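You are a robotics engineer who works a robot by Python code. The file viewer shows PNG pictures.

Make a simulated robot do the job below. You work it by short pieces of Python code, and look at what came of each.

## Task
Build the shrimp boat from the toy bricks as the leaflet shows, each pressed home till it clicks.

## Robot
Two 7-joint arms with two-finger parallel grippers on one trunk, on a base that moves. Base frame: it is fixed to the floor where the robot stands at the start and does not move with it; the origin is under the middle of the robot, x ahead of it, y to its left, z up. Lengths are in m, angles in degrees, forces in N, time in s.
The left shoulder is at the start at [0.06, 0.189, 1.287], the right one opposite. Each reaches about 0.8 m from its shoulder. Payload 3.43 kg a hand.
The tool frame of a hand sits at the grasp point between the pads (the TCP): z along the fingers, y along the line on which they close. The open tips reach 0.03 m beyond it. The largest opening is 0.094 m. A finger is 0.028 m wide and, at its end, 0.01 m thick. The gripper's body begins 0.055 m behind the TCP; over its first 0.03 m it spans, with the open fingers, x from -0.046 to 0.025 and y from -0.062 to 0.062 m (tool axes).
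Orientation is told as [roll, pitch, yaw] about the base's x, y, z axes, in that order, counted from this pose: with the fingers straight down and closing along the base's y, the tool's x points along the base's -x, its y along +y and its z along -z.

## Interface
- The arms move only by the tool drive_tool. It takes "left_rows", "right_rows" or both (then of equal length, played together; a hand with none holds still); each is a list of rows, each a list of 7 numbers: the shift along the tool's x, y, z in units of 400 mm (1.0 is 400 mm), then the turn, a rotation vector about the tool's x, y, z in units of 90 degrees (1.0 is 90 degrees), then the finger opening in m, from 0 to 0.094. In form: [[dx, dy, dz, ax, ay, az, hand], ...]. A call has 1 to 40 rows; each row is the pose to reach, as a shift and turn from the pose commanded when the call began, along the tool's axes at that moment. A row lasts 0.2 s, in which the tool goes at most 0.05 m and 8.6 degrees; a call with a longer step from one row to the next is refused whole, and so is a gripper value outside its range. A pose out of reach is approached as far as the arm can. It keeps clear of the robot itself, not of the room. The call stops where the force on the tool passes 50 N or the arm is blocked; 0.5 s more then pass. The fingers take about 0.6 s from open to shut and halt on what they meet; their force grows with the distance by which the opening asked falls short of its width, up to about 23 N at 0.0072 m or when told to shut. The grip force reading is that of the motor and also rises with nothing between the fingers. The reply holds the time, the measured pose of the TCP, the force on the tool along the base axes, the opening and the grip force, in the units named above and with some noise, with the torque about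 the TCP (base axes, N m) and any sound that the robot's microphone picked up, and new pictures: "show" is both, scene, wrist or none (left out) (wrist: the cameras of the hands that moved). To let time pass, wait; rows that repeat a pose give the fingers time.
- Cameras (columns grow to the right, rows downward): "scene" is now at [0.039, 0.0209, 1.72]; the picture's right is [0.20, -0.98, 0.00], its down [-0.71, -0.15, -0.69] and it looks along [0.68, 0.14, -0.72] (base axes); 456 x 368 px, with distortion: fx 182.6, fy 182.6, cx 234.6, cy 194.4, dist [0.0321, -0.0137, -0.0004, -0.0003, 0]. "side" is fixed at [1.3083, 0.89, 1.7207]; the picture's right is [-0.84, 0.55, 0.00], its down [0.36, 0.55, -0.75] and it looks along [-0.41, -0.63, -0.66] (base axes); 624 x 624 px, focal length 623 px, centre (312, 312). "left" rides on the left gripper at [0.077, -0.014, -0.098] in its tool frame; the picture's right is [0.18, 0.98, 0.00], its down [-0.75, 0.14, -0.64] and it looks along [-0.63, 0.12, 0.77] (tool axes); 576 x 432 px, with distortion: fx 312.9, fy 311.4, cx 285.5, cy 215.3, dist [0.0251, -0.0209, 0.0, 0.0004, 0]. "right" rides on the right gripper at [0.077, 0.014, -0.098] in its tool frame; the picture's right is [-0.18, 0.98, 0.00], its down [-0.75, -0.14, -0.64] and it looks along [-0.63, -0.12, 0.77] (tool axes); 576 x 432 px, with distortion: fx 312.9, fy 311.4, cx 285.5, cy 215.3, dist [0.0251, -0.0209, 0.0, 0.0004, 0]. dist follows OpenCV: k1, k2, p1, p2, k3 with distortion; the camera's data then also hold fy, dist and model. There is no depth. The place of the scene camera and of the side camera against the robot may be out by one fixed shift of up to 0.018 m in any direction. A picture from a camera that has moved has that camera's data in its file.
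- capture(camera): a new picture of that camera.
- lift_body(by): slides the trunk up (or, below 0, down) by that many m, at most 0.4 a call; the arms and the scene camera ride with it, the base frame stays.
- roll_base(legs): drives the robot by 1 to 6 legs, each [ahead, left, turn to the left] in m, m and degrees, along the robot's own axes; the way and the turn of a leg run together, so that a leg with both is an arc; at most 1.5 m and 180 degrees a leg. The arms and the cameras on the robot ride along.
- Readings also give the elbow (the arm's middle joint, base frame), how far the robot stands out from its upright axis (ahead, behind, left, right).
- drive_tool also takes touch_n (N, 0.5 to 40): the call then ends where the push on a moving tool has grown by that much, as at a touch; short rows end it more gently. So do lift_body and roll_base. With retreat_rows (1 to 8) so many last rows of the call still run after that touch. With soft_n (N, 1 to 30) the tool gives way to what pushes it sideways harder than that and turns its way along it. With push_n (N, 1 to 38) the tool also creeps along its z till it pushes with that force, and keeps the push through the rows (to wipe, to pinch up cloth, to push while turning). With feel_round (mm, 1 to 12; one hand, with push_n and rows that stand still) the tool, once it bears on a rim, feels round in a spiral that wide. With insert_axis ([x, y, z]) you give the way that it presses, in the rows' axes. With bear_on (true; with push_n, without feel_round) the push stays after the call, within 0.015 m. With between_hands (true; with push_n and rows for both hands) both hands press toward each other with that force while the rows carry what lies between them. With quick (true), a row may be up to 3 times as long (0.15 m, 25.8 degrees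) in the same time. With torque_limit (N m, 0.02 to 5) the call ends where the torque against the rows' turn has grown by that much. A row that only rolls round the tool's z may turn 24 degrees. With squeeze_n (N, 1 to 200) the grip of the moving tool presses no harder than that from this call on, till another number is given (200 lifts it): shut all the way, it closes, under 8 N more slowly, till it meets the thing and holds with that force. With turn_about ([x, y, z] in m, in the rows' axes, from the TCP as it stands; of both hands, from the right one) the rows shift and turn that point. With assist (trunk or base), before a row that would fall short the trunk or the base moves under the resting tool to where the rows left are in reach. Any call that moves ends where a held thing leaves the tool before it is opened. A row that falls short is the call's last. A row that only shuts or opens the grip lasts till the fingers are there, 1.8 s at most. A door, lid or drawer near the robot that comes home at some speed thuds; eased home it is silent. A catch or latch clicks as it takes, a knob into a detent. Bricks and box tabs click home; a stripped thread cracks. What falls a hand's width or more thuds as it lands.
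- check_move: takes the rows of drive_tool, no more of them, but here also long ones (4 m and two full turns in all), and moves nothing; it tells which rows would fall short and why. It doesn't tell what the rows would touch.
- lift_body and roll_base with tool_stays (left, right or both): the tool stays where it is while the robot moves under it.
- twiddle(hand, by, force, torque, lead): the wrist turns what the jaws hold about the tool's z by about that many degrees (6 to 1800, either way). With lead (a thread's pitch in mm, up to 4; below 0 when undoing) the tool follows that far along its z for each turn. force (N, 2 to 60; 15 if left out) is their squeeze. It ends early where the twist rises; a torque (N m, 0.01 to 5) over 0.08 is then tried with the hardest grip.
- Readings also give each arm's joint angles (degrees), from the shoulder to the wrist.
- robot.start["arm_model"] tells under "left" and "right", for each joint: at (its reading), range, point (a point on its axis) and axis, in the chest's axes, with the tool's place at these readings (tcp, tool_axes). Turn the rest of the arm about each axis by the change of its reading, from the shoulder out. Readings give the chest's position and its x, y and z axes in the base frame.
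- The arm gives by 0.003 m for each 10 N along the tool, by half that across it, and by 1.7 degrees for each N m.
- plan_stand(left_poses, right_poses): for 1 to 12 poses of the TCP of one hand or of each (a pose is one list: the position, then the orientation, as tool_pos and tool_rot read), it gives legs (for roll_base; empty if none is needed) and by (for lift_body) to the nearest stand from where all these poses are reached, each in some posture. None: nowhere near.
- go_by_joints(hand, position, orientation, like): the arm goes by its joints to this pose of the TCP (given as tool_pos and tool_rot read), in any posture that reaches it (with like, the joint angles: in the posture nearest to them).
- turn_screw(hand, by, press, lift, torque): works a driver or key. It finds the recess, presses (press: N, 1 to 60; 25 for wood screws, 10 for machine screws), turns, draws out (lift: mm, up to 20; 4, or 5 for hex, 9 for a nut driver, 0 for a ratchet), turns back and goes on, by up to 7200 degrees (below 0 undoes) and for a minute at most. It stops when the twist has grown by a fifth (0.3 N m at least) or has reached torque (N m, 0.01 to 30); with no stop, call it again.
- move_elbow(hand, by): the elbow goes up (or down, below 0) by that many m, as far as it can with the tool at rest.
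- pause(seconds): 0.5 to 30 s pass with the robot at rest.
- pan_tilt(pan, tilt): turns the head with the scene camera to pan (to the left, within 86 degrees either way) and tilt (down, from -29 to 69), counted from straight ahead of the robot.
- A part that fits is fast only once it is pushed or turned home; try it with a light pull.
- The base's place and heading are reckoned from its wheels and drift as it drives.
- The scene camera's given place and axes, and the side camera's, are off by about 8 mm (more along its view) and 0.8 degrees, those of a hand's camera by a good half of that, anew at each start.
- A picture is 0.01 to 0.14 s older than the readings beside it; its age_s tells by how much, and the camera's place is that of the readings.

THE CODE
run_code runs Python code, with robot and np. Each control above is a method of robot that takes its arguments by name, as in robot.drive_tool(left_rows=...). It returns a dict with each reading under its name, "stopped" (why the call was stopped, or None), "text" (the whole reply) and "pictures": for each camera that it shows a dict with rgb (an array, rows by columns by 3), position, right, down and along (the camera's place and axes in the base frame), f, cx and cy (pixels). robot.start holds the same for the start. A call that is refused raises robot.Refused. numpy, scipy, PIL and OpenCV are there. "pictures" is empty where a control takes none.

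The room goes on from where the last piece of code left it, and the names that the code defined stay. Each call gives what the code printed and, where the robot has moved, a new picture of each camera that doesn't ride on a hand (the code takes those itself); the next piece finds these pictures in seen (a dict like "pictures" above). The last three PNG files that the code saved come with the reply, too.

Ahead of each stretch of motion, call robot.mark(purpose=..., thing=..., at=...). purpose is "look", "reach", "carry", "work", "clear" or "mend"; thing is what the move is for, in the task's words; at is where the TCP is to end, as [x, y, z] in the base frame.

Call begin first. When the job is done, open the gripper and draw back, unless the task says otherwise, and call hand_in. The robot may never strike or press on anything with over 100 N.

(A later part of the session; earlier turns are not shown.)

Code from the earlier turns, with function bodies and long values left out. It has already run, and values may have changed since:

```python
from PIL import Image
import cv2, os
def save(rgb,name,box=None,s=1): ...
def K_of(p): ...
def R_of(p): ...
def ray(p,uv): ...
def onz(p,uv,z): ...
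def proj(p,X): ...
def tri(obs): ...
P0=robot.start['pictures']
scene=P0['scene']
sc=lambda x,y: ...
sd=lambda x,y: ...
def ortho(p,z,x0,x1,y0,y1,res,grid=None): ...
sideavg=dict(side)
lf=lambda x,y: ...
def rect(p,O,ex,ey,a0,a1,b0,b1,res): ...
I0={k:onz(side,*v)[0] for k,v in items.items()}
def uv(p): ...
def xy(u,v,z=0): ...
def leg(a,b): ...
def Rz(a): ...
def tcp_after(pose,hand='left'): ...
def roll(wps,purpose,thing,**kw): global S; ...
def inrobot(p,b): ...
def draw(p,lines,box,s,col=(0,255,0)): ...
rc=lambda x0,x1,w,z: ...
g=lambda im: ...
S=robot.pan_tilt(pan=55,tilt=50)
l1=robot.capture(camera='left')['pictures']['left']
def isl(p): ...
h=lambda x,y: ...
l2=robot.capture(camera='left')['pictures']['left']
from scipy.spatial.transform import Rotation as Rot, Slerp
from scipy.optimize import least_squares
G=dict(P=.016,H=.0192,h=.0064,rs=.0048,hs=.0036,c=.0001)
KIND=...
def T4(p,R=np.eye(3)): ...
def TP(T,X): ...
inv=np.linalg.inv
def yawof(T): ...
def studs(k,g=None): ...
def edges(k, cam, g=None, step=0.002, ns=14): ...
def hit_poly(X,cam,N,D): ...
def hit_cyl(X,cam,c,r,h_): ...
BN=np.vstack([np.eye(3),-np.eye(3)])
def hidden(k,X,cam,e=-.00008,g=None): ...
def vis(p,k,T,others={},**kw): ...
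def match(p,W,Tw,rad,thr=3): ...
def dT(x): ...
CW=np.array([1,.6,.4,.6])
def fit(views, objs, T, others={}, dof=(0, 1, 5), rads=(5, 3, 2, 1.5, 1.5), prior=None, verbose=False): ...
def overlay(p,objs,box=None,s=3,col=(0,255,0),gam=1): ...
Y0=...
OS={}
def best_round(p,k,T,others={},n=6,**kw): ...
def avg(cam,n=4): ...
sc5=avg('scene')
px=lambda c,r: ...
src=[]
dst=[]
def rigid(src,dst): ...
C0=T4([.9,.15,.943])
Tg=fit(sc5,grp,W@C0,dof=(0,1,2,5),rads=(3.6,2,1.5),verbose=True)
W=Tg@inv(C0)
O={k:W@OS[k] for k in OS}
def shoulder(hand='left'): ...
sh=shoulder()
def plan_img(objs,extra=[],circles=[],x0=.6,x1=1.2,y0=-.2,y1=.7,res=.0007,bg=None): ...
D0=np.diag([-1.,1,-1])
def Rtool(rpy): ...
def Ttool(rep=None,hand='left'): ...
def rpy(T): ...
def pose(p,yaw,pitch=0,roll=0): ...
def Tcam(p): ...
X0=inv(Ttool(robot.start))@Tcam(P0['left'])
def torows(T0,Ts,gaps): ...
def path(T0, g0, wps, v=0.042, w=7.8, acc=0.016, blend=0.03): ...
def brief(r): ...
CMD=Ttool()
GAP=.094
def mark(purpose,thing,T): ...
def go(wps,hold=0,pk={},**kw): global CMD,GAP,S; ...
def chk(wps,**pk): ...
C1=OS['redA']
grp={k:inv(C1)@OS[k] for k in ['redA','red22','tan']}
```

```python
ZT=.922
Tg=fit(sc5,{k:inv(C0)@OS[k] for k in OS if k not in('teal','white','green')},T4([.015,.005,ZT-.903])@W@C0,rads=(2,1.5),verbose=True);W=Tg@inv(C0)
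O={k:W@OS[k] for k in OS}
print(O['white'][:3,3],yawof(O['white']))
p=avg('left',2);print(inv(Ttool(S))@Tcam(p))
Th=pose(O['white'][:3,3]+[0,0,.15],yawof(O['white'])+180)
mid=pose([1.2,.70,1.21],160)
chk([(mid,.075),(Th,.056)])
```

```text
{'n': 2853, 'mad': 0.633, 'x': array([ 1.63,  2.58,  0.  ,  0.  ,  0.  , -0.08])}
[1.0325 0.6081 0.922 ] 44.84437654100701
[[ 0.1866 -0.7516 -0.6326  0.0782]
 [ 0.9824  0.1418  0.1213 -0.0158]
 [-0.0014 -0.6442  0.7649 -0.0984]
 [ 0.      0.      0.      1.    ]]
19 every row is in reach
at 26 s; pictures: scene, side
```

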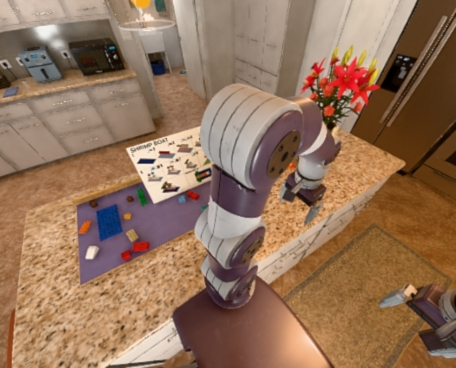

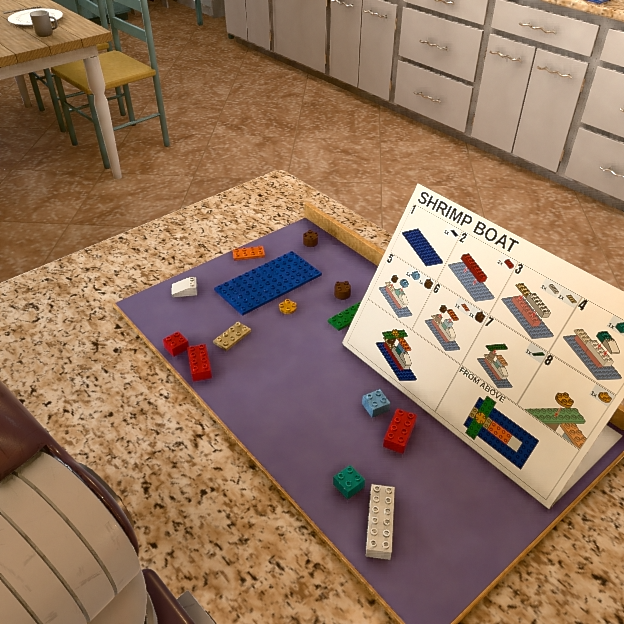

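```python
V=[]
def shot(tag,n=3):
    p=avg('left',n);p['Trep']=Tcam(p);p['tool']=Ttool();p['gap']=S['left_finger_gap'];p['tag']=tag;p['S']=S;p['cmd']=CMD.copy();V.append(p)
    d=inv(p['tool'])@p['Trep'];print('   cam in tool',d[:3,3],Rot.from_matrix(X0[:3,:3].T@d[:3,:3]).as_rotvec(degrees=True).round(2));return p
mark('reach','white 2x6 brick',Th)
go([(mid,.075),(Th,.056)])
p=shot('white hover')
save(overlay(p,O,s=2),'l.png')
```

```text
t 30.1 stop None pos [1.0324, 0.6047, 1.0731] rot [-0.3, 0.1, -135.3] F [0.5, -0.1, 0.3] tq [0.02, -0.01, 0.01] gap 0.0564 gf 0.0 q [63.8, 47.4, 4.7, 88.1, 0.3, 39.5, 64.5] chest [1.6639, 0.4072, 1.2871]
   >> left joints allow a turn about the tool's z of: [230.0, -100.0]
   rows 19 err mm [-0.1 -3.4  1.1]
   cam in tool [ 0.0777 -0.0131 -0.0964] [-0.1   0.06 -0.06]
at 30 s; pictures: scene, side, l.png
```

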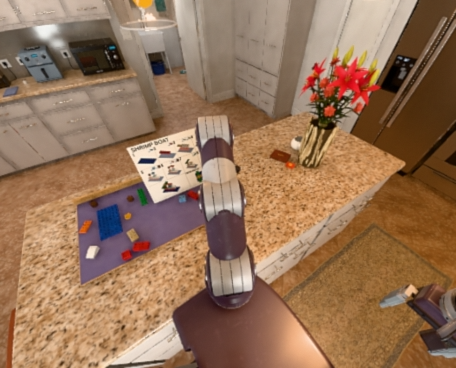

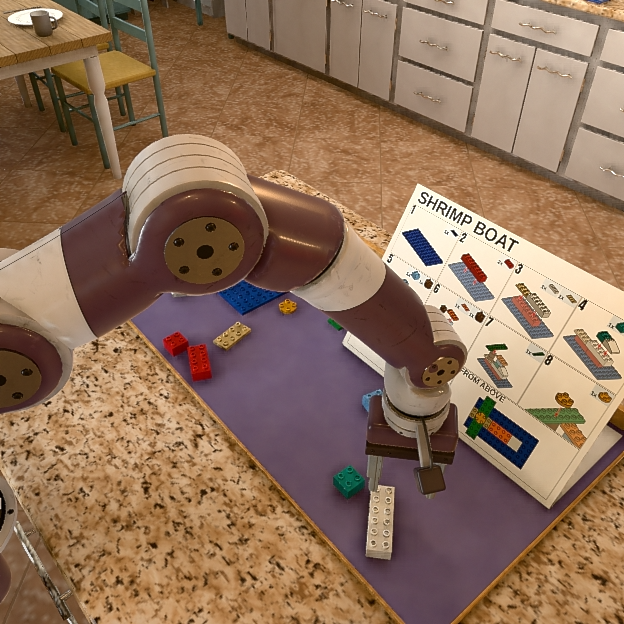

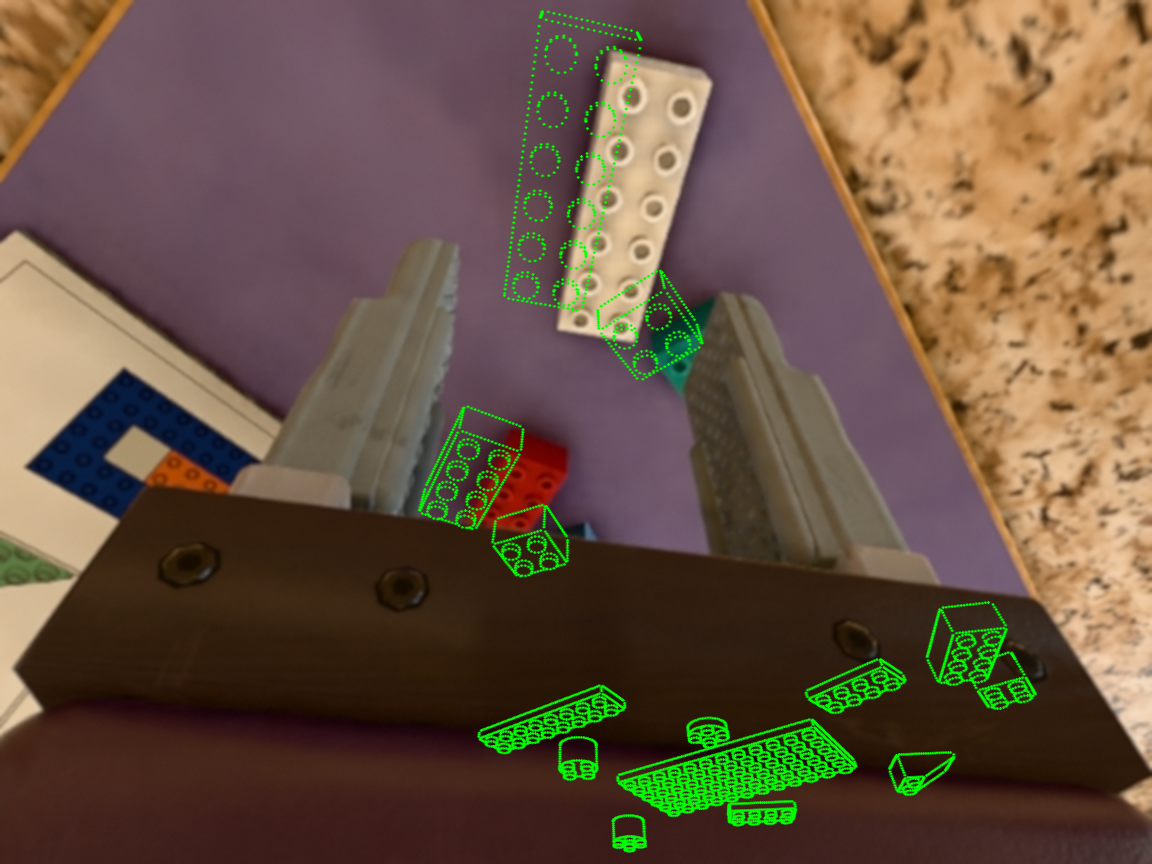

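```python
pts=np.array([h(*a) for a in [(632,96),(681,107),(620,151),(666,160),(609,199),(653,208),(598,244),(641,251),(589,284),(630,291),(580,320),(620,327)]])
ob=studs('white')+[0,0,G['hs']]
K,d=K_of(p);ok,rv,tv=cv2.solvePnP(ob,pts,K,d,flags=cv2.SOLVEPNP_IPPE)
T=Tcam(p)@T4(tv.ravel(),cv2.Rodrigues(rv)[0]);print(T[:3,3],Rot.from_matrix(T[:3,:3]).as_euler('xyz',degrees=True))
T=T4(T[:3,3],Rz(yawof(T)))
T1=fit(p,'white',T,dof=(0,1,2,5),rads=(3,2,1.5,1),verbose=True);print(T1[:3,3],yawof(T1))
T2=fit(p,'white',T1,dof=range(6),rads=(2,1.5,1),verbose=True);print(T2[:3,3],Rot.from_matrix(T2[:3,:3]).as_euler('xyz',degrees=True))
save(np.hstack([overlay(p,{'white':T1},(265,15,370,185),7),overlay(p,{},(265,15,370,185),7)]),'a.png')
def cam_at(p,T):
    q=dict(p);q['position']=T[:3,3].copy();q['right'],q['down'],q['along']=T[:3,:3].T.copy();return q
Rn=np.array([[0.1852,0.9827,0],[-0.7547,0.142,-0.6405],[-0.6294,0.1189,0.7679]]).T;u_,s_,vt_=np.linalg.svd(Rn);XN=T4([.077,-.014,-.098],u_@vt_)
def fl(gap):
    L=[]
    for s in(-1,1):
        y=s*gap/2;L.append(np.array([[.014,y,-.04],[.014,y,.03],[-.014,y,.03],[-.014,y,-.04]]));L.append(np.array([[.014,y,.03],[.014,y+s*.01,.03],[.014,y+s*.01,0]]))
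    return L
save(np.vstack([draw(cam_at(p,XN),fl(.0564),(80,95,500,300),3.5),draw(cam_at(P0['left'],XN),fl(.0939),(80,95,500,300),3.5)]),'b.png')
save(seen['side']['rgb'],'c.png',(340,370,480,520),7)
```

```text
[1.0436 0.5871 0.9287] [  -1.6369   -1.8497 -135.8014]
{'n': 442, 'mad': 0.284, 'x': array([-1.4 ,  0.5 ,  2.54,  0.  ,  0.  ,  0.6 ])}
[1.045  0.5877 0.9312] -135.19800672444833
{'n': 455, 'mad': 0.278, 'x': array([-0.31,  0.47,  0.36,  1.71,  0.66,  0.11])}
[1.0455 0.5876 0.9316] [   1.7127    0.6598 -135.0791]
at 30 s; pictures: a.png, b.png, c.png
```

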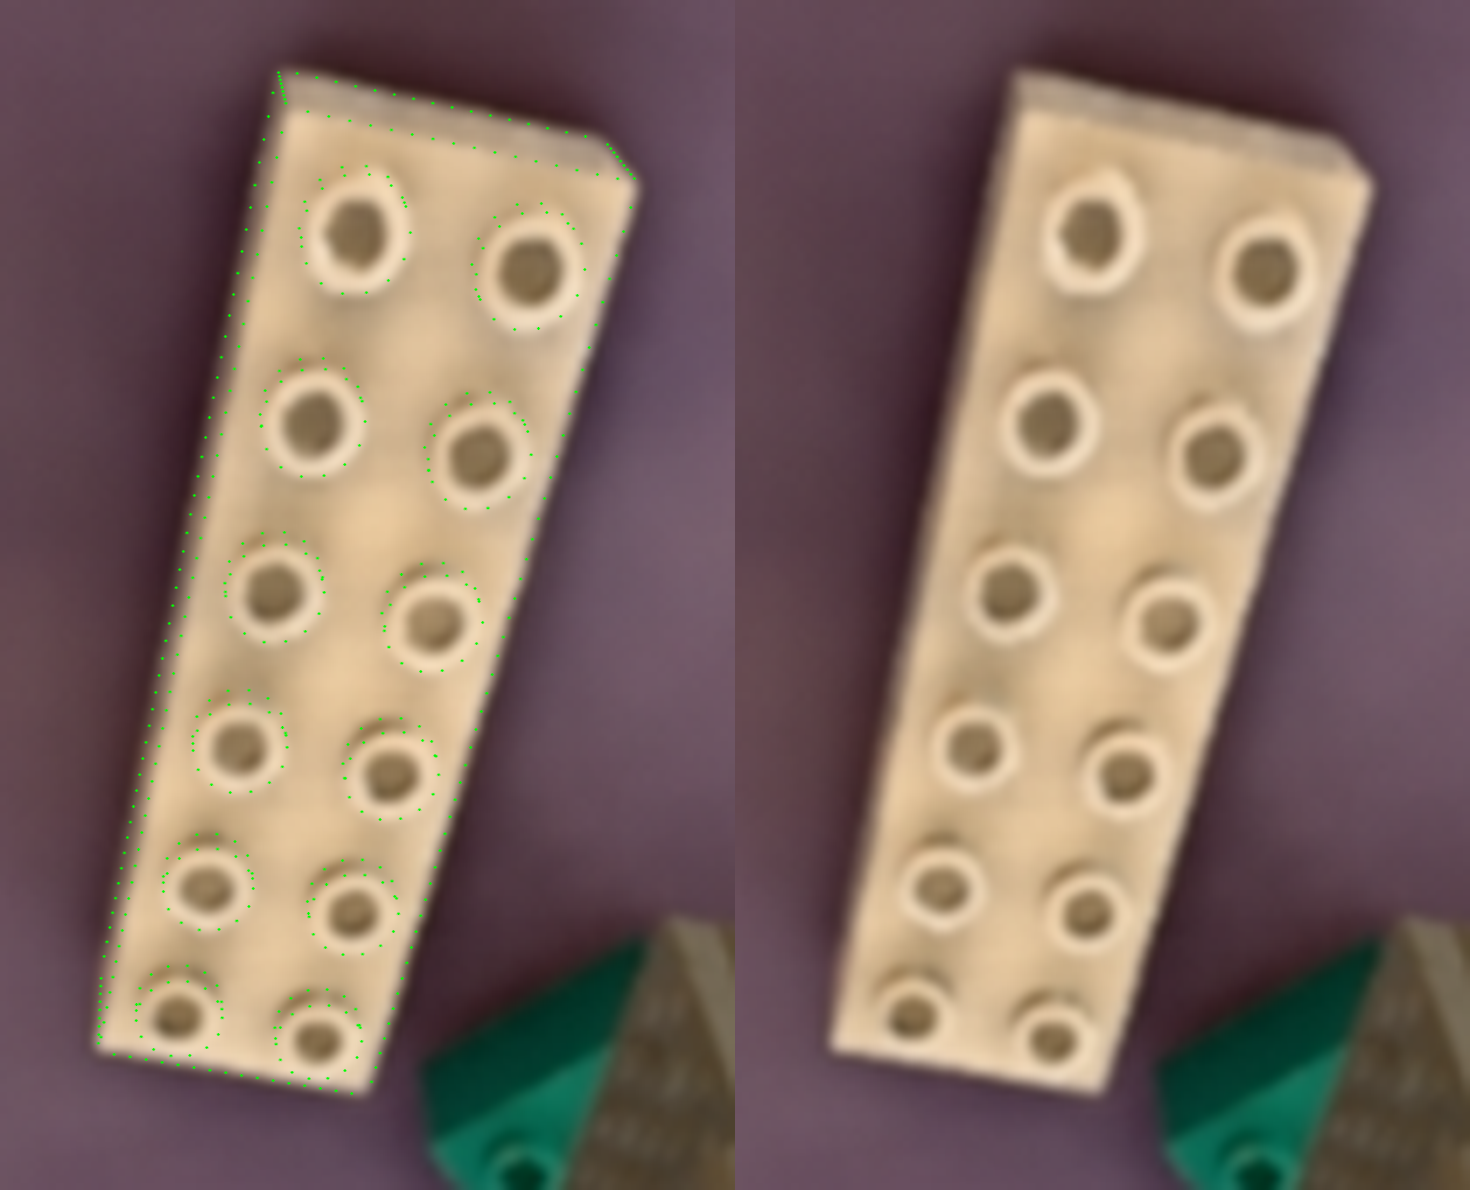

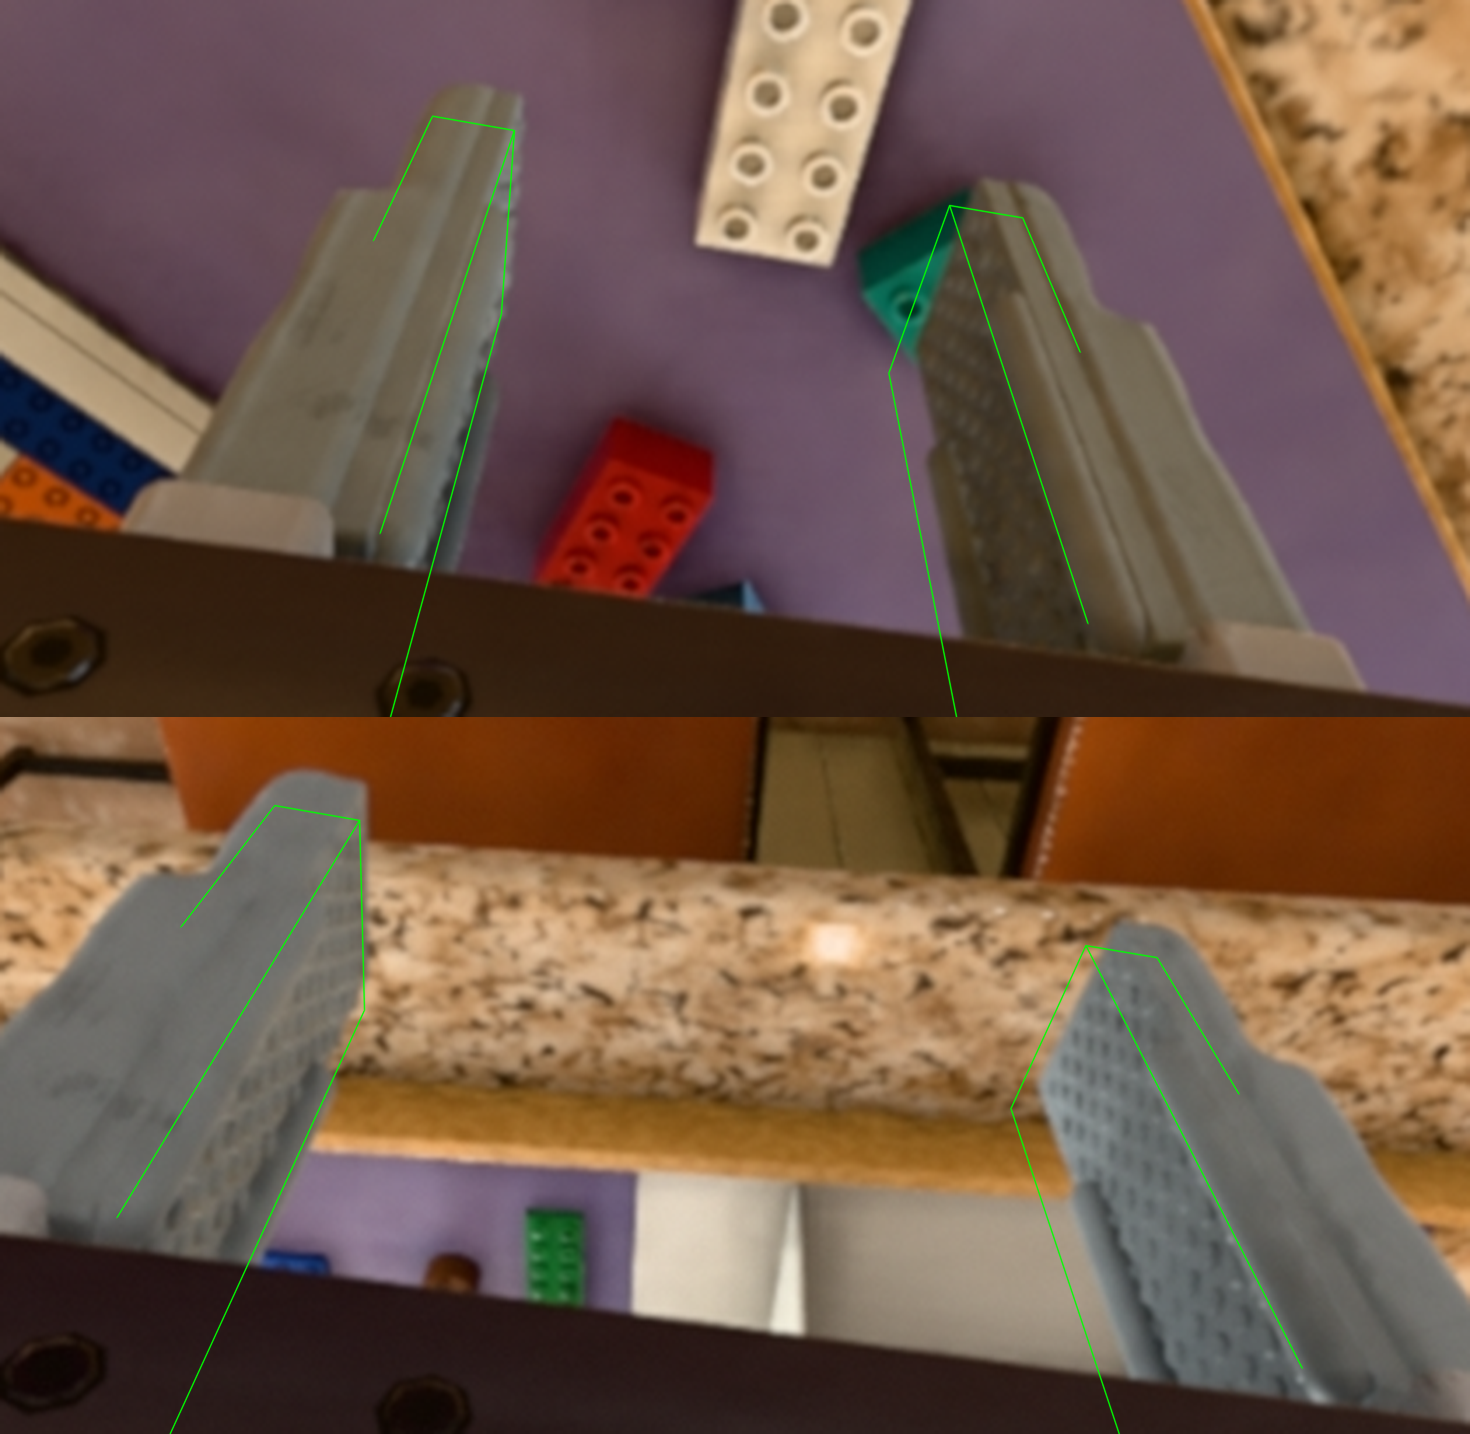

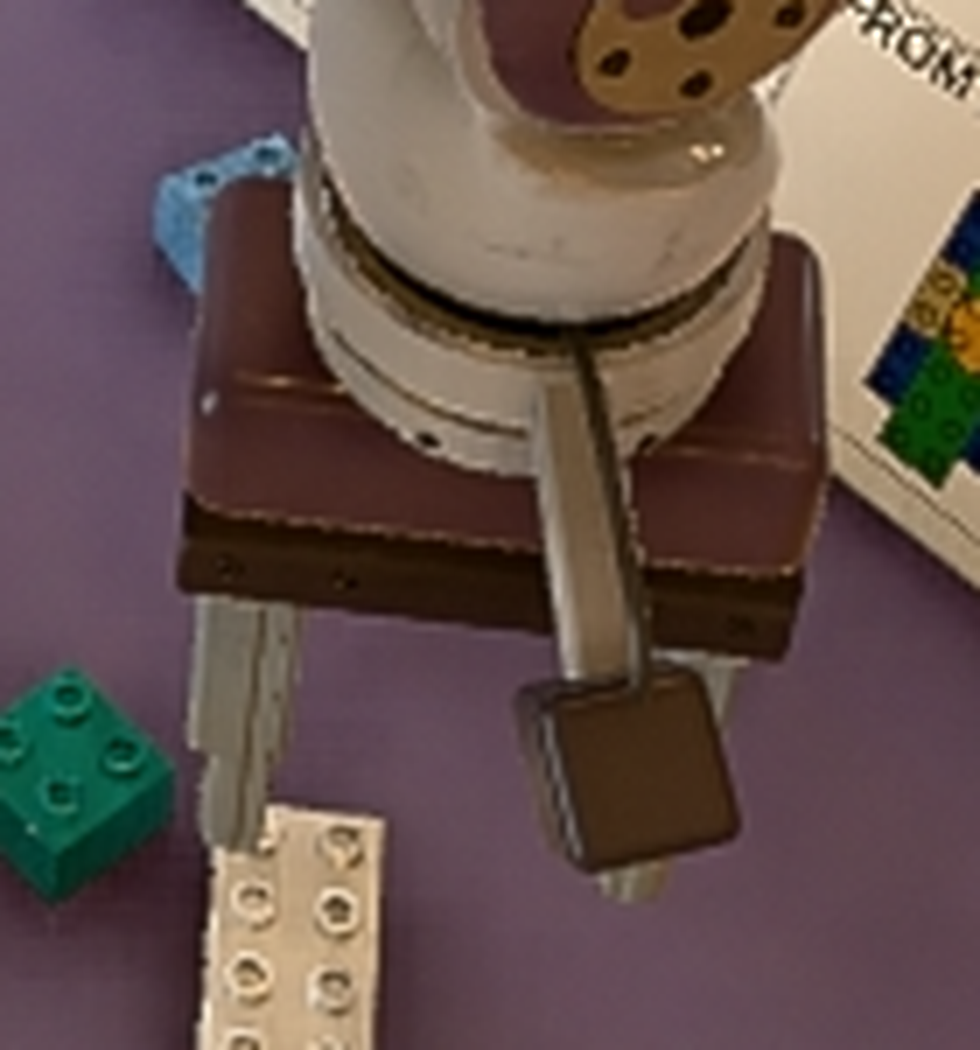

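```python
bb=lambda x,y:(80+x/3.5-.5,95+(y%717)/3.5-.5)
FP=[];FQ=[];FW=[]
for gap,cs in [(.0564,[(523,93),(507,283),(980,179),(917,347)]),(.0939,[(367,784),(366,975),(1117,922),(1040,1085)])]:
    for (x,s,w),c in zip([(.014,-1,1),(-.014,-1,.4),(.014,1,1),(-.014,1,1)],cs): FP.append([x,s*gap/2,.03]);FQ.append(bb(*c));FW.append(w)
FP=np.array(FP);FQ=np.array(FQ);FW=np.array(FW)
def Xof(x): return T4(XN[:3,3]+x[:3]/1000,Rot.from_rotvec(x[3:6],degrees=True).as_matrix()@XN[:3,:3])
def ffing(x): return ((proj(cam_at(P0['left'],Xof(x)),FP)-FQ)*FW[:,None]).ravel()
s=least_squares(lambda x:np.r_[ffing(x)/.7,x[:3]/4,x[3:]/.4],np.zeros(6));print(s.x,s.fun.round(1));xh=s.x;XH=Xof(xh)
G['ri']=.0029
_edges0=edges
def edges(k,cam,g=None,step=.002,ns=14):
    g=g or G;P,Tn,C=_edges0(k,cam,g,step,ns);t=np.arange(ns)*2*np.pi/ns;st=studs(k,g)+[0,0,g['hs']]
    Pi=(st[:,None]+g['ri']*np.c_[np.cos(t),np.sin(t),0*t][None]).reshape(-1,3)
    return np.vstack([P,Pi]),np.vstack([Tn,np.tile(np.c_[-np.sin(t),np.cos(t),0*t],(len(st),1))]),np.r_[C,np.full(len(Pi),4)]
CW=np.array([1,.5,.3,.6,.9])
def handmask(gap):
    m=np.zeros((432,576),np.uint8);c=cam_at(P0['left'],XH)
    cv2.fillPoly(m,[np.array([(72,242),(521,299),(576,385),(576,432),(0,432),(0,365),(20,355),(6,334)],np.int32)],1)
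    for s in(-1,1):
        for (w,y0,y1,z0,z1) in [(.014,0,.011,.005,.03),(.0145,0,.0175,-.05,.008),(.0145,0,.021,-.05,-.015),(.017,.003,.027,-.06,-.032)]:
            B=np.array([[a,s*(gap/2+b),z] for a in(-w,w) for b in(y0,y1) for z in(z0,z1)])
            cv2.fillConvexPoly(m,cv2.convexHull(proj(c,B).round().astype(np.int32)),1)
    return cv2.dilate(m,np.ones((7,7),np.uint8))>0
def setcam(p):
    p.update(cam_at(p,p['tool']@XH));p['mask']=handmask(p['gap']);return p
_shot0=shot
def shot(tag,n=3): return setcam(_shot0(tag,n))
old=Tcam(p);setcam(p);T=Tcam(p)@inv(old)@T1
T1=fit(p,'white',T4(T[:3,3],Rz(yawof(T))),dof=(0,1,2,5),rads=(2,1.5,1,1),verbose=True);print(T1[:3,3],yawof(T1))
dd=T1[:3,3]-O['white'][:3,3]
for k in O: O[k]=T4(dd)@O[k]
O['white']=T1;ZT=T1[2,3]
Tp=pose(T1[:3,3]+[0,0,.072],yawof(T1))
mark('reach','white 2x6 brick',Tp)
go([(Tp,.05)])
p=shot('white pre')
T1=fit(p,'white',O['white'],dof=(0,1,2,5),verbose=True);print(T1[:3,3],yawof(T1),(inv(Ttool())@T1)[:3,3])
im=overlay(p,{**O,'white':T1},s=2.5);m=cv2.resize(p['mask'].astype(np.uint8),im.shape[1::-1])>0;im[m]=im[m]*.7+[70,0,0];save(im,'l.png')
```

```text
[-4.929  -1.0729  2.737   0.1821 -0.4639 -0.0515] [ 1.6  0.7  0.8  0.9 -0.6 -1.5 -2.1  1.8 -0.4 -0.6  0.8  1.3  1.2 -2.  -0.9  1.3 -1.2 -0.3  0.7  0.5 -1.2 -0.1]
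{'n': 536, 'mad': 0.234, 'x': array([-0.11,  0.09, -0.02,  0.  ,  0.  ,  0.05])}
[1.038  0.5848 0.9305] -135.17563365434813
t 32.2 stop None pos [1.0387, 0.5848, 1.0029] rot [0.1, 0.1, -135.1] F [-0.4, 0.3, -0.5] tq [-0.02, 0.01, -0.03] gap 0.0503 gf 0.1 q [65.8, 53.6, 8.7, 87.0, 0.3, 30.7, 62.4] chest [1.6639, 0.4071, 1.2871]
   >> left joints allow a turn about the tool's z of: [230.0, -110.0]
   rows 5 err mm [0.7 0.  0.4]
   cam in tool [ 0.0764 -0.0138 -0.0975] [-0.02 -0.11 -0.02]
{'n': 497, 'mad': 0.227, 'x': array([ 0.24,  0.07, -0.33,  0.  ,  0.  ,  0.05])}
[1.0379 0.5846 0.9302] -135.12762871652603 [-0.0009 -0.0005  0.0727]
at 32 s; pictures: scene, side, l.png
```

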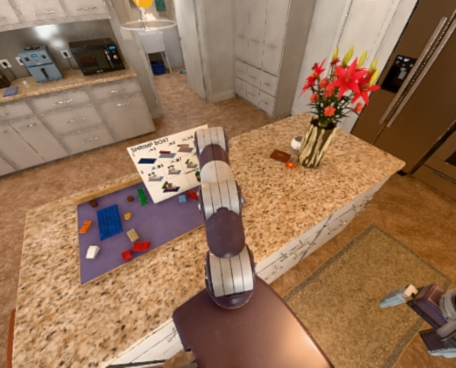

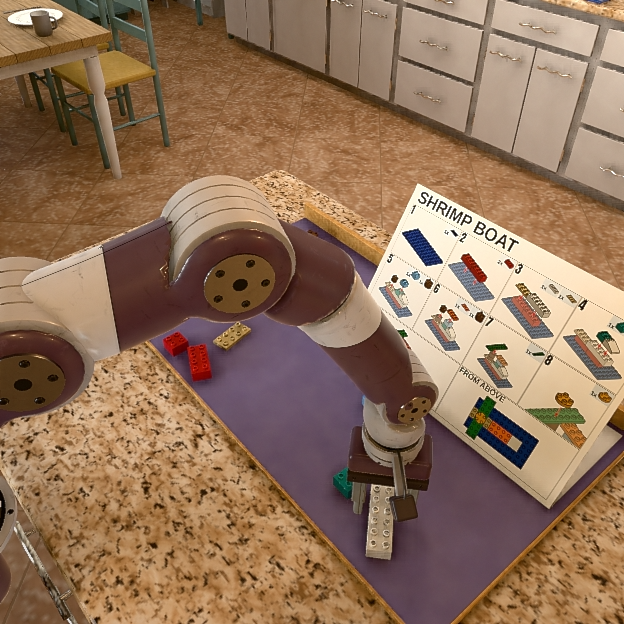

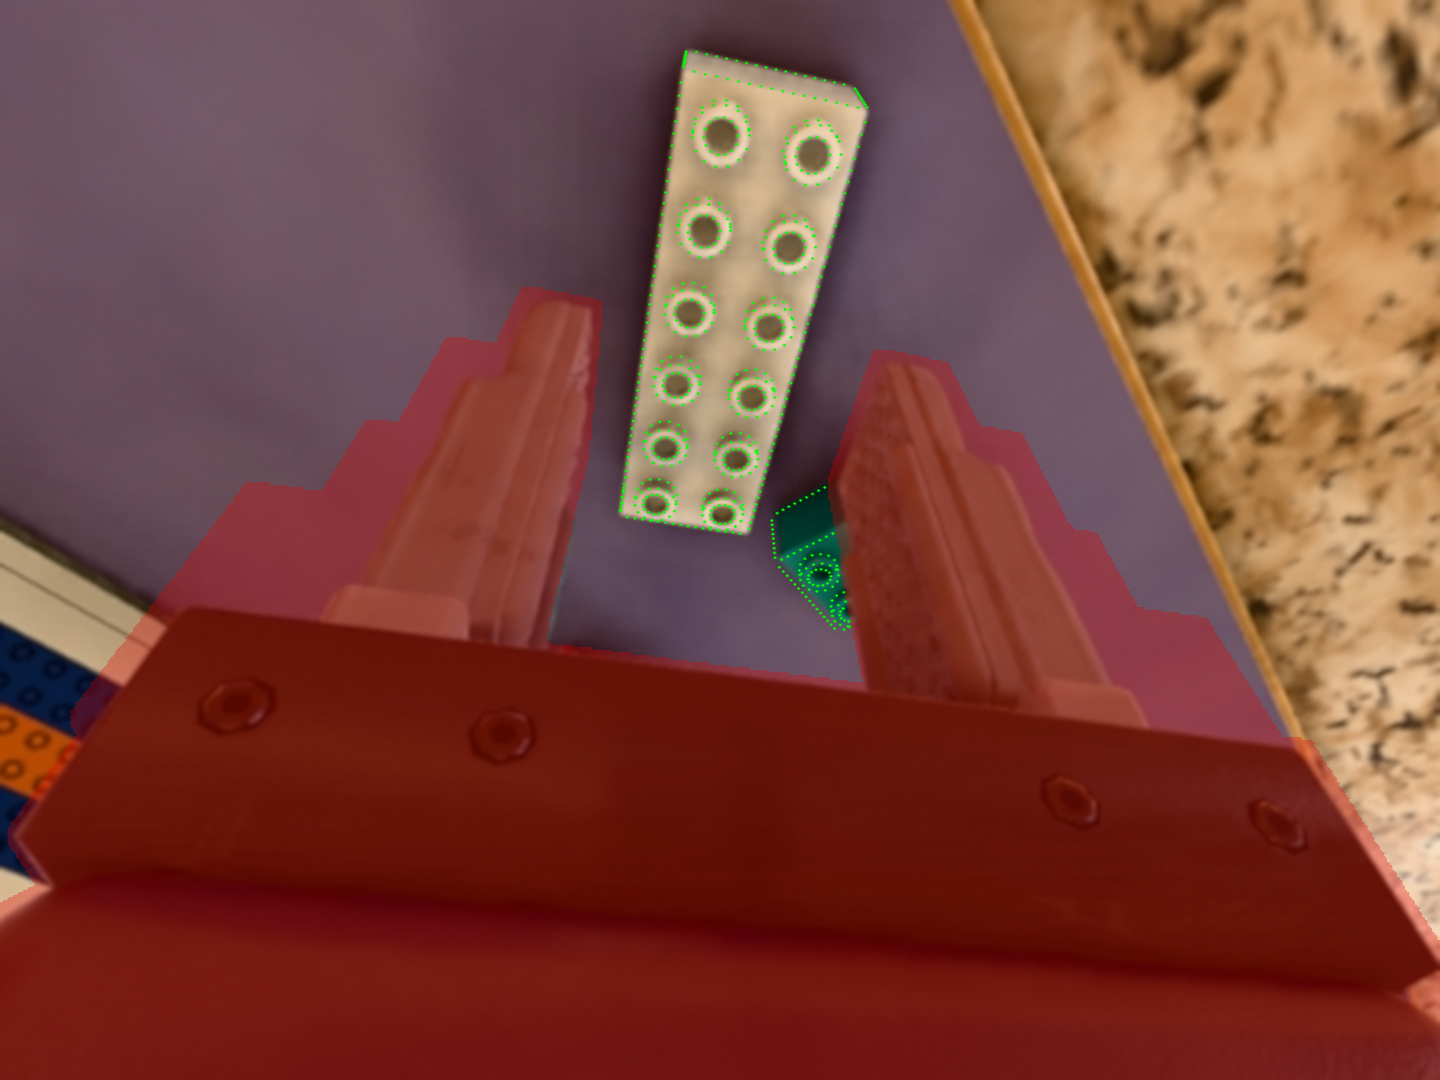

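```python
O['white']=T1;ZT=.9302;W=T4(dd)@W
def grip(gap,**kw):
    global S,GAP
    S=robot.drive_tool(left_rows=[[0,0,0,0,0,0,gap]],**kw);GAP=gap;brief(S);return S
def down_grip(wps,**kw):
    global S,CMD,GAP
    Ts,gs=path(CMD,GAP,wps,acc=.012);Ts=Ts+[Ts[-1]]*2;gs=list(gs)+[gs[-1],0.0]
    S=robot.drive_tool(left_rows=torows(CMD,Ts,gs),**kw);brief(S);GAP=0.;CMD=Ts[-1] if S['stopped'] is None else Ttool()
    print('   err mm',((Ttool()[:3,3]-Ts[-1][:3,3])*1000).round(1));return S
Tg=pose(T1[:3,3]+[0,0,.036],yawof(T1))
mark('reach','white 2x6 brick',Tg)
down_grip([(Tg,.046)])
p=shot('white held')
T1=fit(p,'white',O['white'],dof=(0,1,2,5),verbose=True);print(T1[:3,3],yawof(T1),(inv(Ttool())@T1)[:3,3])
save(overlay(p,{**O,'white':T1},s=2.5),'l.png')
sh=shoulder();print(sh,TP(inv(W),sh))
for k in ['teal','lblue','redB']: print(k,np.linalg.norm((O[k][:3,3]-sh)[:2]))
DS=dict(white=T4([.925,.262,.943],Rz(10)),teal=T4([.992,.203,.943],Rz(15)),lblue=T4([.922,.190,.943],Rz(20)))
for k in DS:
    d=(W@DS[k])[:3,3]-sh;print(k,np.linalg.norm(d[:2]),np.degrees(np.arctan2(d[1],d[0]))%360-96.5,np.linalg.norm(DS[k][:2,3]-xy(.61,-.26)[:2]))
save(plan_img({**OS,**{k+'_':v for k,v in DS.items()}},[(OS[k],.046) for k in ['redA','tan','slope','yellow','teal','lblue']]+[(v,.046) for v in DS.values()],[(TP(inv(W),sh),.555),(xy(.61,-.26),.55)],bg=sideavg),'b.png')
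```

```text
t 34.2 stop None pos [1.0406, 0.5844, 0.9656] rot [0.3, -0.2, -135.1] F [0.4, 0.1, -0.4] tq [0.01, 0.01, 0.0] gap 0.0311 gf 23.3 q [65.6, 58.5, 9.9, 83.9, -0.7, 27.9, 63.6] chest [1.6638, 0.4072, 1.2871]
   >> left_mean force: [0.16, 0.05, -0.01]
   >> left joints allow a turn about the tool's z of: [230.0, -110.0]
   err mm [ 2.7 -0.2 -0.6]
   cam in tool [ 0.0775 -0.0147 -0.0985] [-0.06 -0.06  0.17]
{'n': 336, 'mad': 0.354, 'x': array([-0.65,  2.06, -0.39,  0.  ,  0.  ,  0.11])}
[1.0398 0.5836 0.9298] -135.01507041155241 [-0.0011 -0.0002  0.0358]
[1.4699 0.4451 1.2873] [1.4283 0.46   1.2998]
teal 0.4427425448902383
lblue 0.5658630112450643
redB 0.5599436575053067
white 0.5408388146671788 100.84720223214615 0.5361458471490873
teal 0.506366876839384 109.87275911872328 0.5300597973430834
lblue 0.5737925758157864 107.44222040056732 0.47531555775222445
at 34 s; pictures: scene, side, l.png, b.png
```

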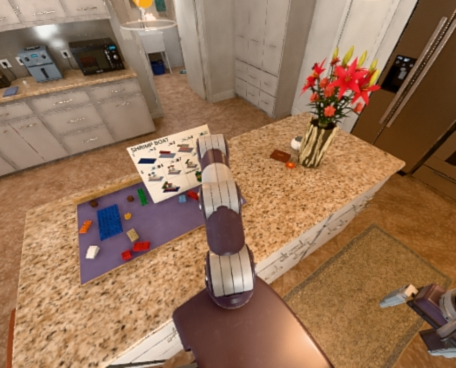

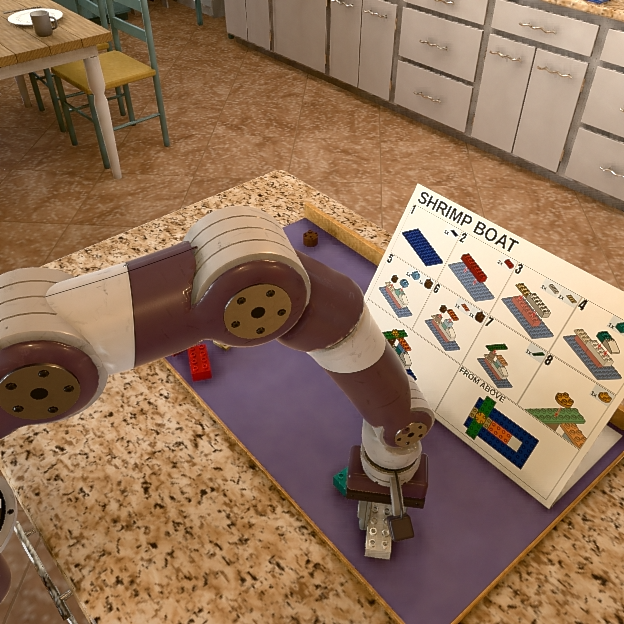

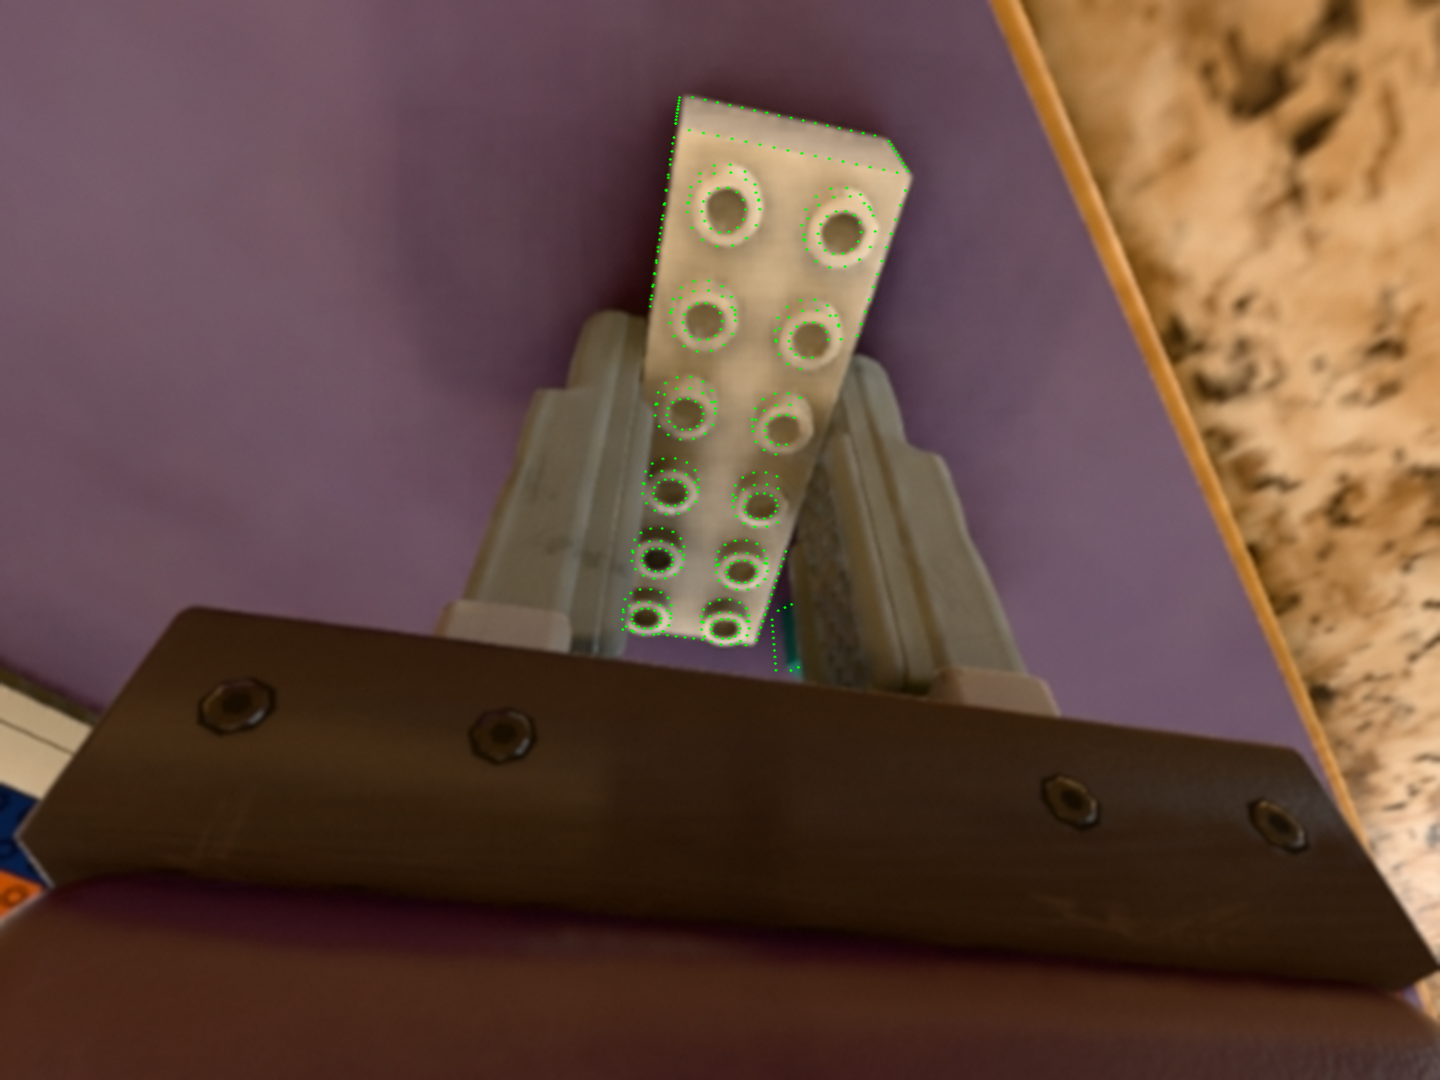

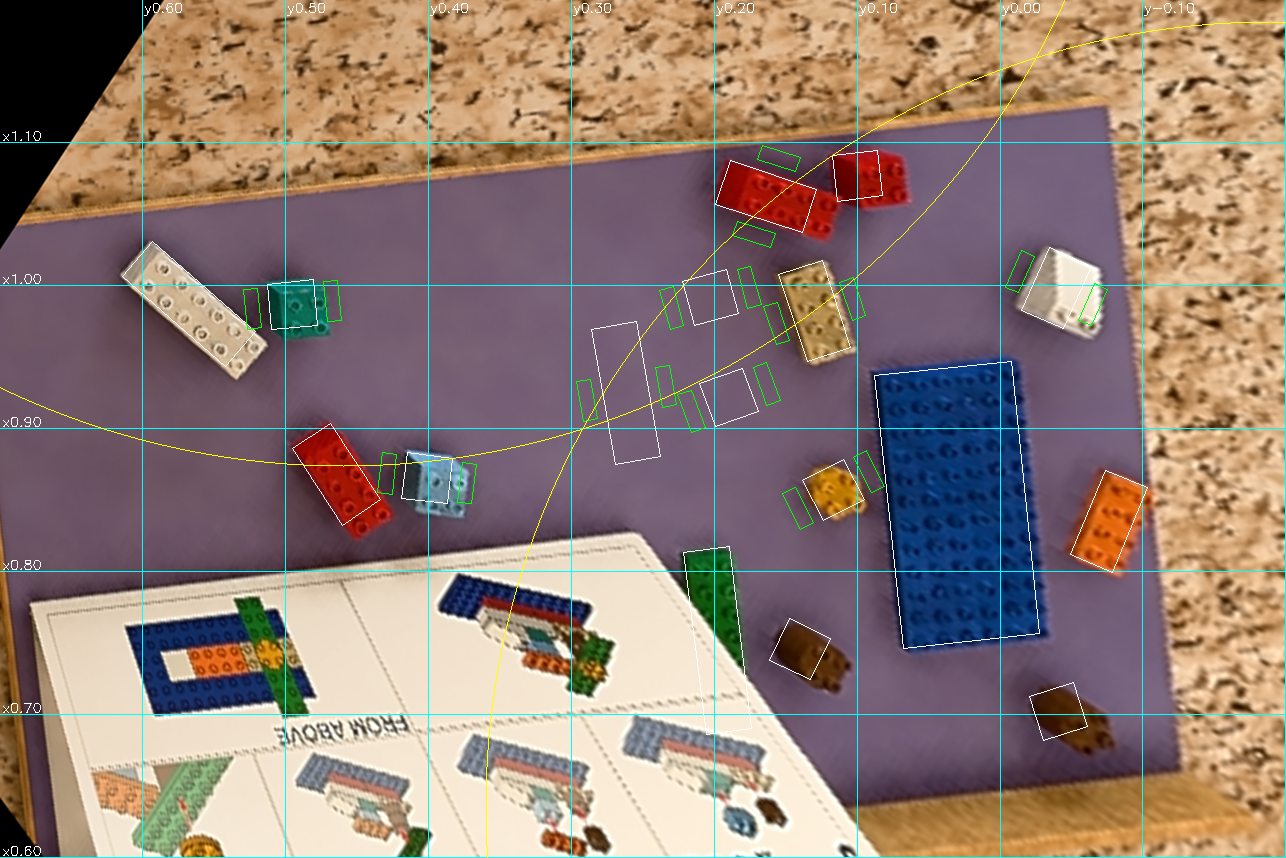

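```python
def up(T,dz): return T4([0,0,dz])@T
D=W@DS['white'];Td=pose([D[0,3],D[1,3],ZT+.036],yawof(D)+180)
wp=[(up(CMD,.06),0),(up(Td,.06),0),(Td,0)]
chk(wp)
mark('carry','white 2x6 brick',Td)
go(wp,hold=1,pk=dict(acc=.012))
p=shot('white down')
save(overlay(p,{**O,'white':Ttool()@inv(V[-2]['tool'])@T1},s=2.5),'l.png')
```

```text
13 every row is in reach
t 37.8 stop None pos [0.955, 0.2817, 0.9658] rot [0.3, 0.3, -173.7] F [0.0, 0.4, 0.0] tq [0.02, -0.01, -0.01] gap 0.0311 gf 23.3 q [101.0, 75.3, 1.4, 55.6, -0.3, 47.7, -10.9] chest [1.6622, 0.4041, 1.2871]
   >> left joints allow a turn about the tool's z of: [160.0, -180.0]
   rows 15 err mm [ 1.3 -2.2 -0.4]
   cam in tool [ 0.0765 -0.0155 -0.0982] [-0.13 -0.19  0.03]
at 38 s; pictures: scene, side, l.png
```

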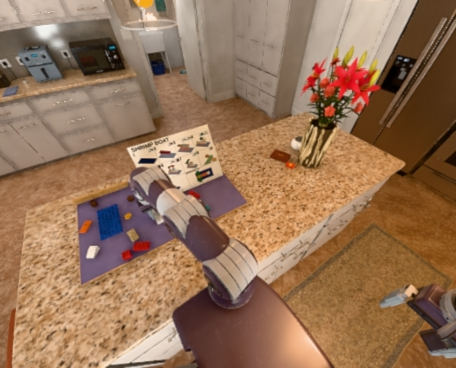

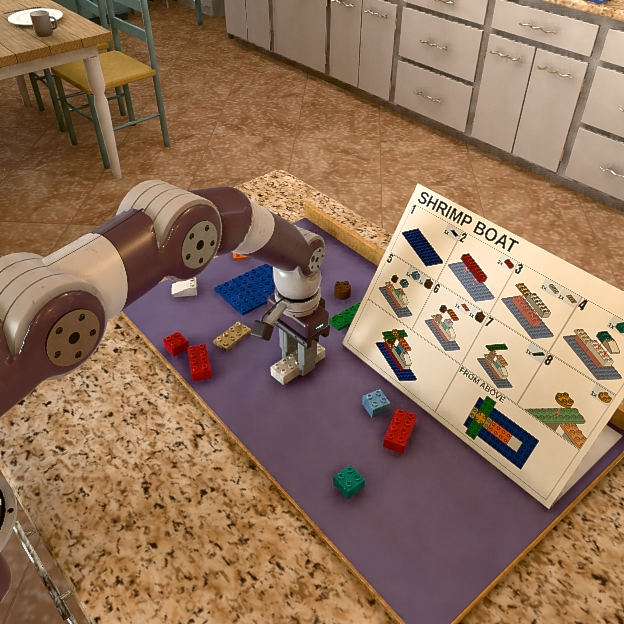

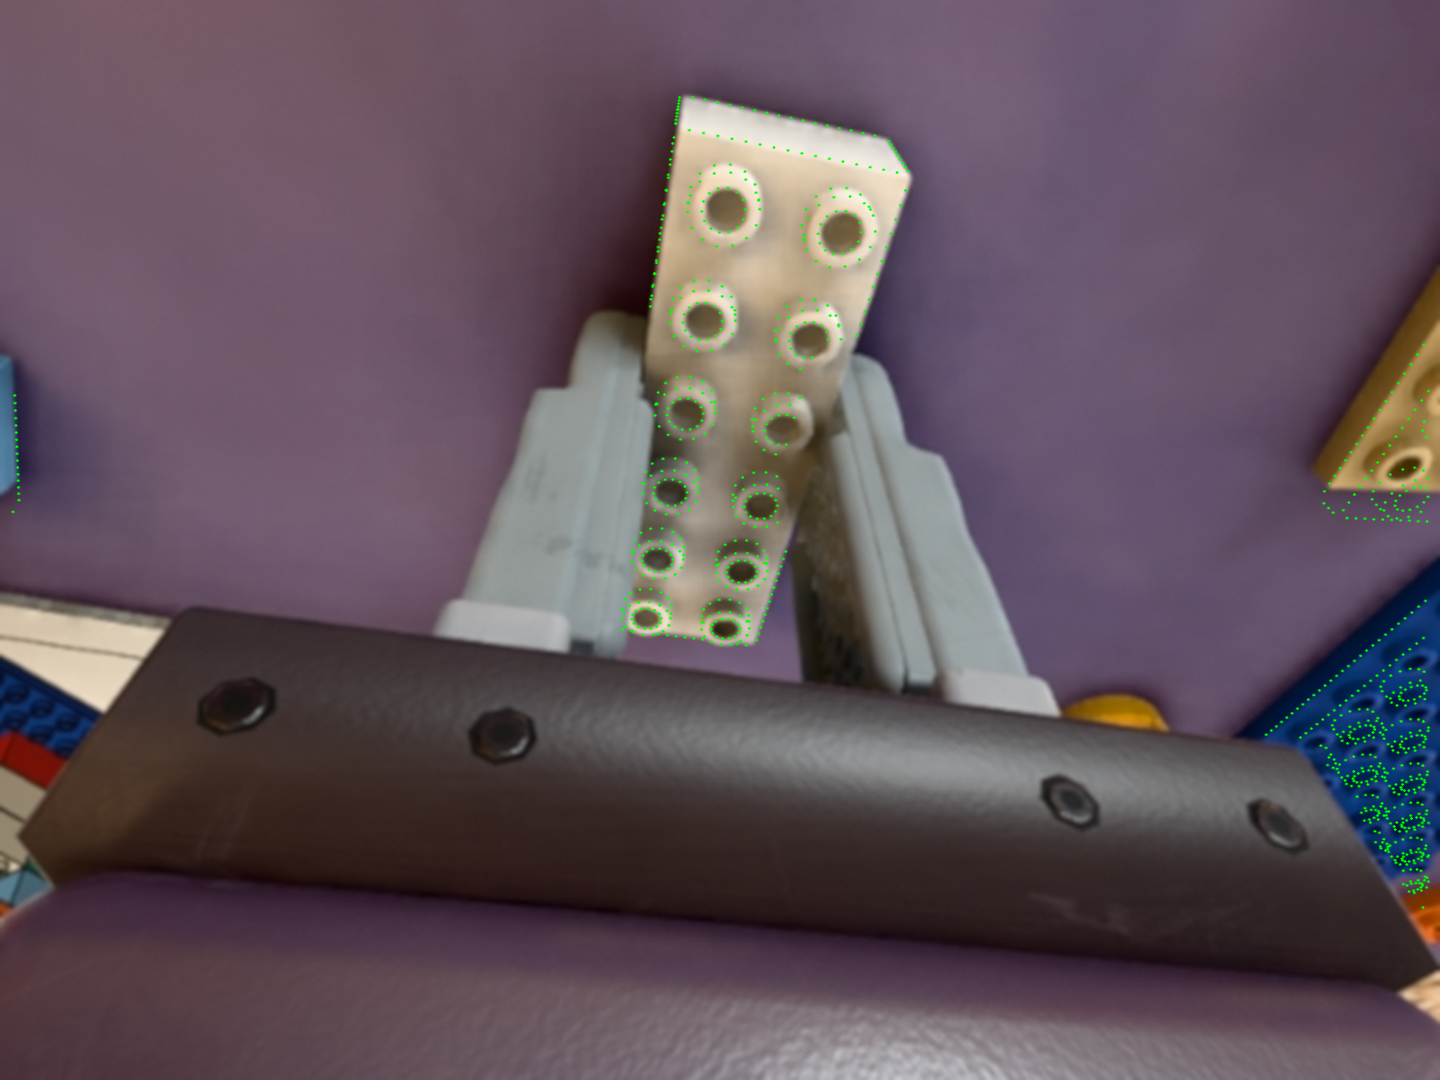

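```python
O['white']=Ttool()@inv(V[-2]['tool'])@T1
def release_go(gap,wps,pk={},**kw):
    global S,CMD,GAP
    Ts,gs=path(CMD,gap,wps,**pk);Ts=[CMD,CMD]+Ts;gs=[gap,gap]+list(gs)
    S=robot.drive_tool(left_rows=torows(CMD,Ts,gs),**kw);brief(S);GAP=gs[-1];CMD=Ts[-1] if S['stopped'] is None else Ttool()
    print('   err mm',((Ttool()[:3,3]-Ts[-1][:3,3])*1000).round(1));return S
Tp=pose([O['teal'][0,3],O['teal'][1,3],ZT+.08],yawof(O['teal'])+180)
mark('reach','teal 2x2 brick',Tp)
release_go(.046,[(up(CMD,.06),.046),(up(Tp,.015),.05),(Tp,.05)])
p=shot('teal pre')
T1=fit(p,'teal',O['teal'],dof=(0,1,5),rads=(9,5,3,2));T1=fit(p,'teal',T1,dof=(0,1,2,5),rads=(2,1.5,1.5),verbose=True);print(T1[:3,3],yawof(T1),(inv(Ttool())@T1)[:3,3])
save(overlay(p,{**O,'teal':T1},s=2.5),'l.png')
```

```text
t 41.6 stop None pos [1.0361, 0.5132, 1.0107] rot [0.1, 0.1, -178.3] F [-0.2, 1.0, -0.4] tq [0.02, 0.03, 0.0] gap 0.049 gf 0.1 q [74.7, 51.2, 8.1, 91.8, -0.2, 29.0, 10.6] chest [1.6631, 0.4072, 1.2867]
   >> left joints allow a turn about the tool's z of: [180.0, -160.0]
   err mm [3.8 0.8 0.5]
   cam in tool [ 0.0775 -0.0131 -0.0992] [-0.01 -0.1   0.19]
{'n': 199, 'mad': 0.309, 'x': array([-1.1 , -0.19, -2.63,  0.  ,  0.  ,  0.21])}
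[1.0341 0.5136 0.9279] 1.983641443371764 [-0.0021 -0.0006  0.0828]
at 42 s; pictures: scene, side, l.png
```

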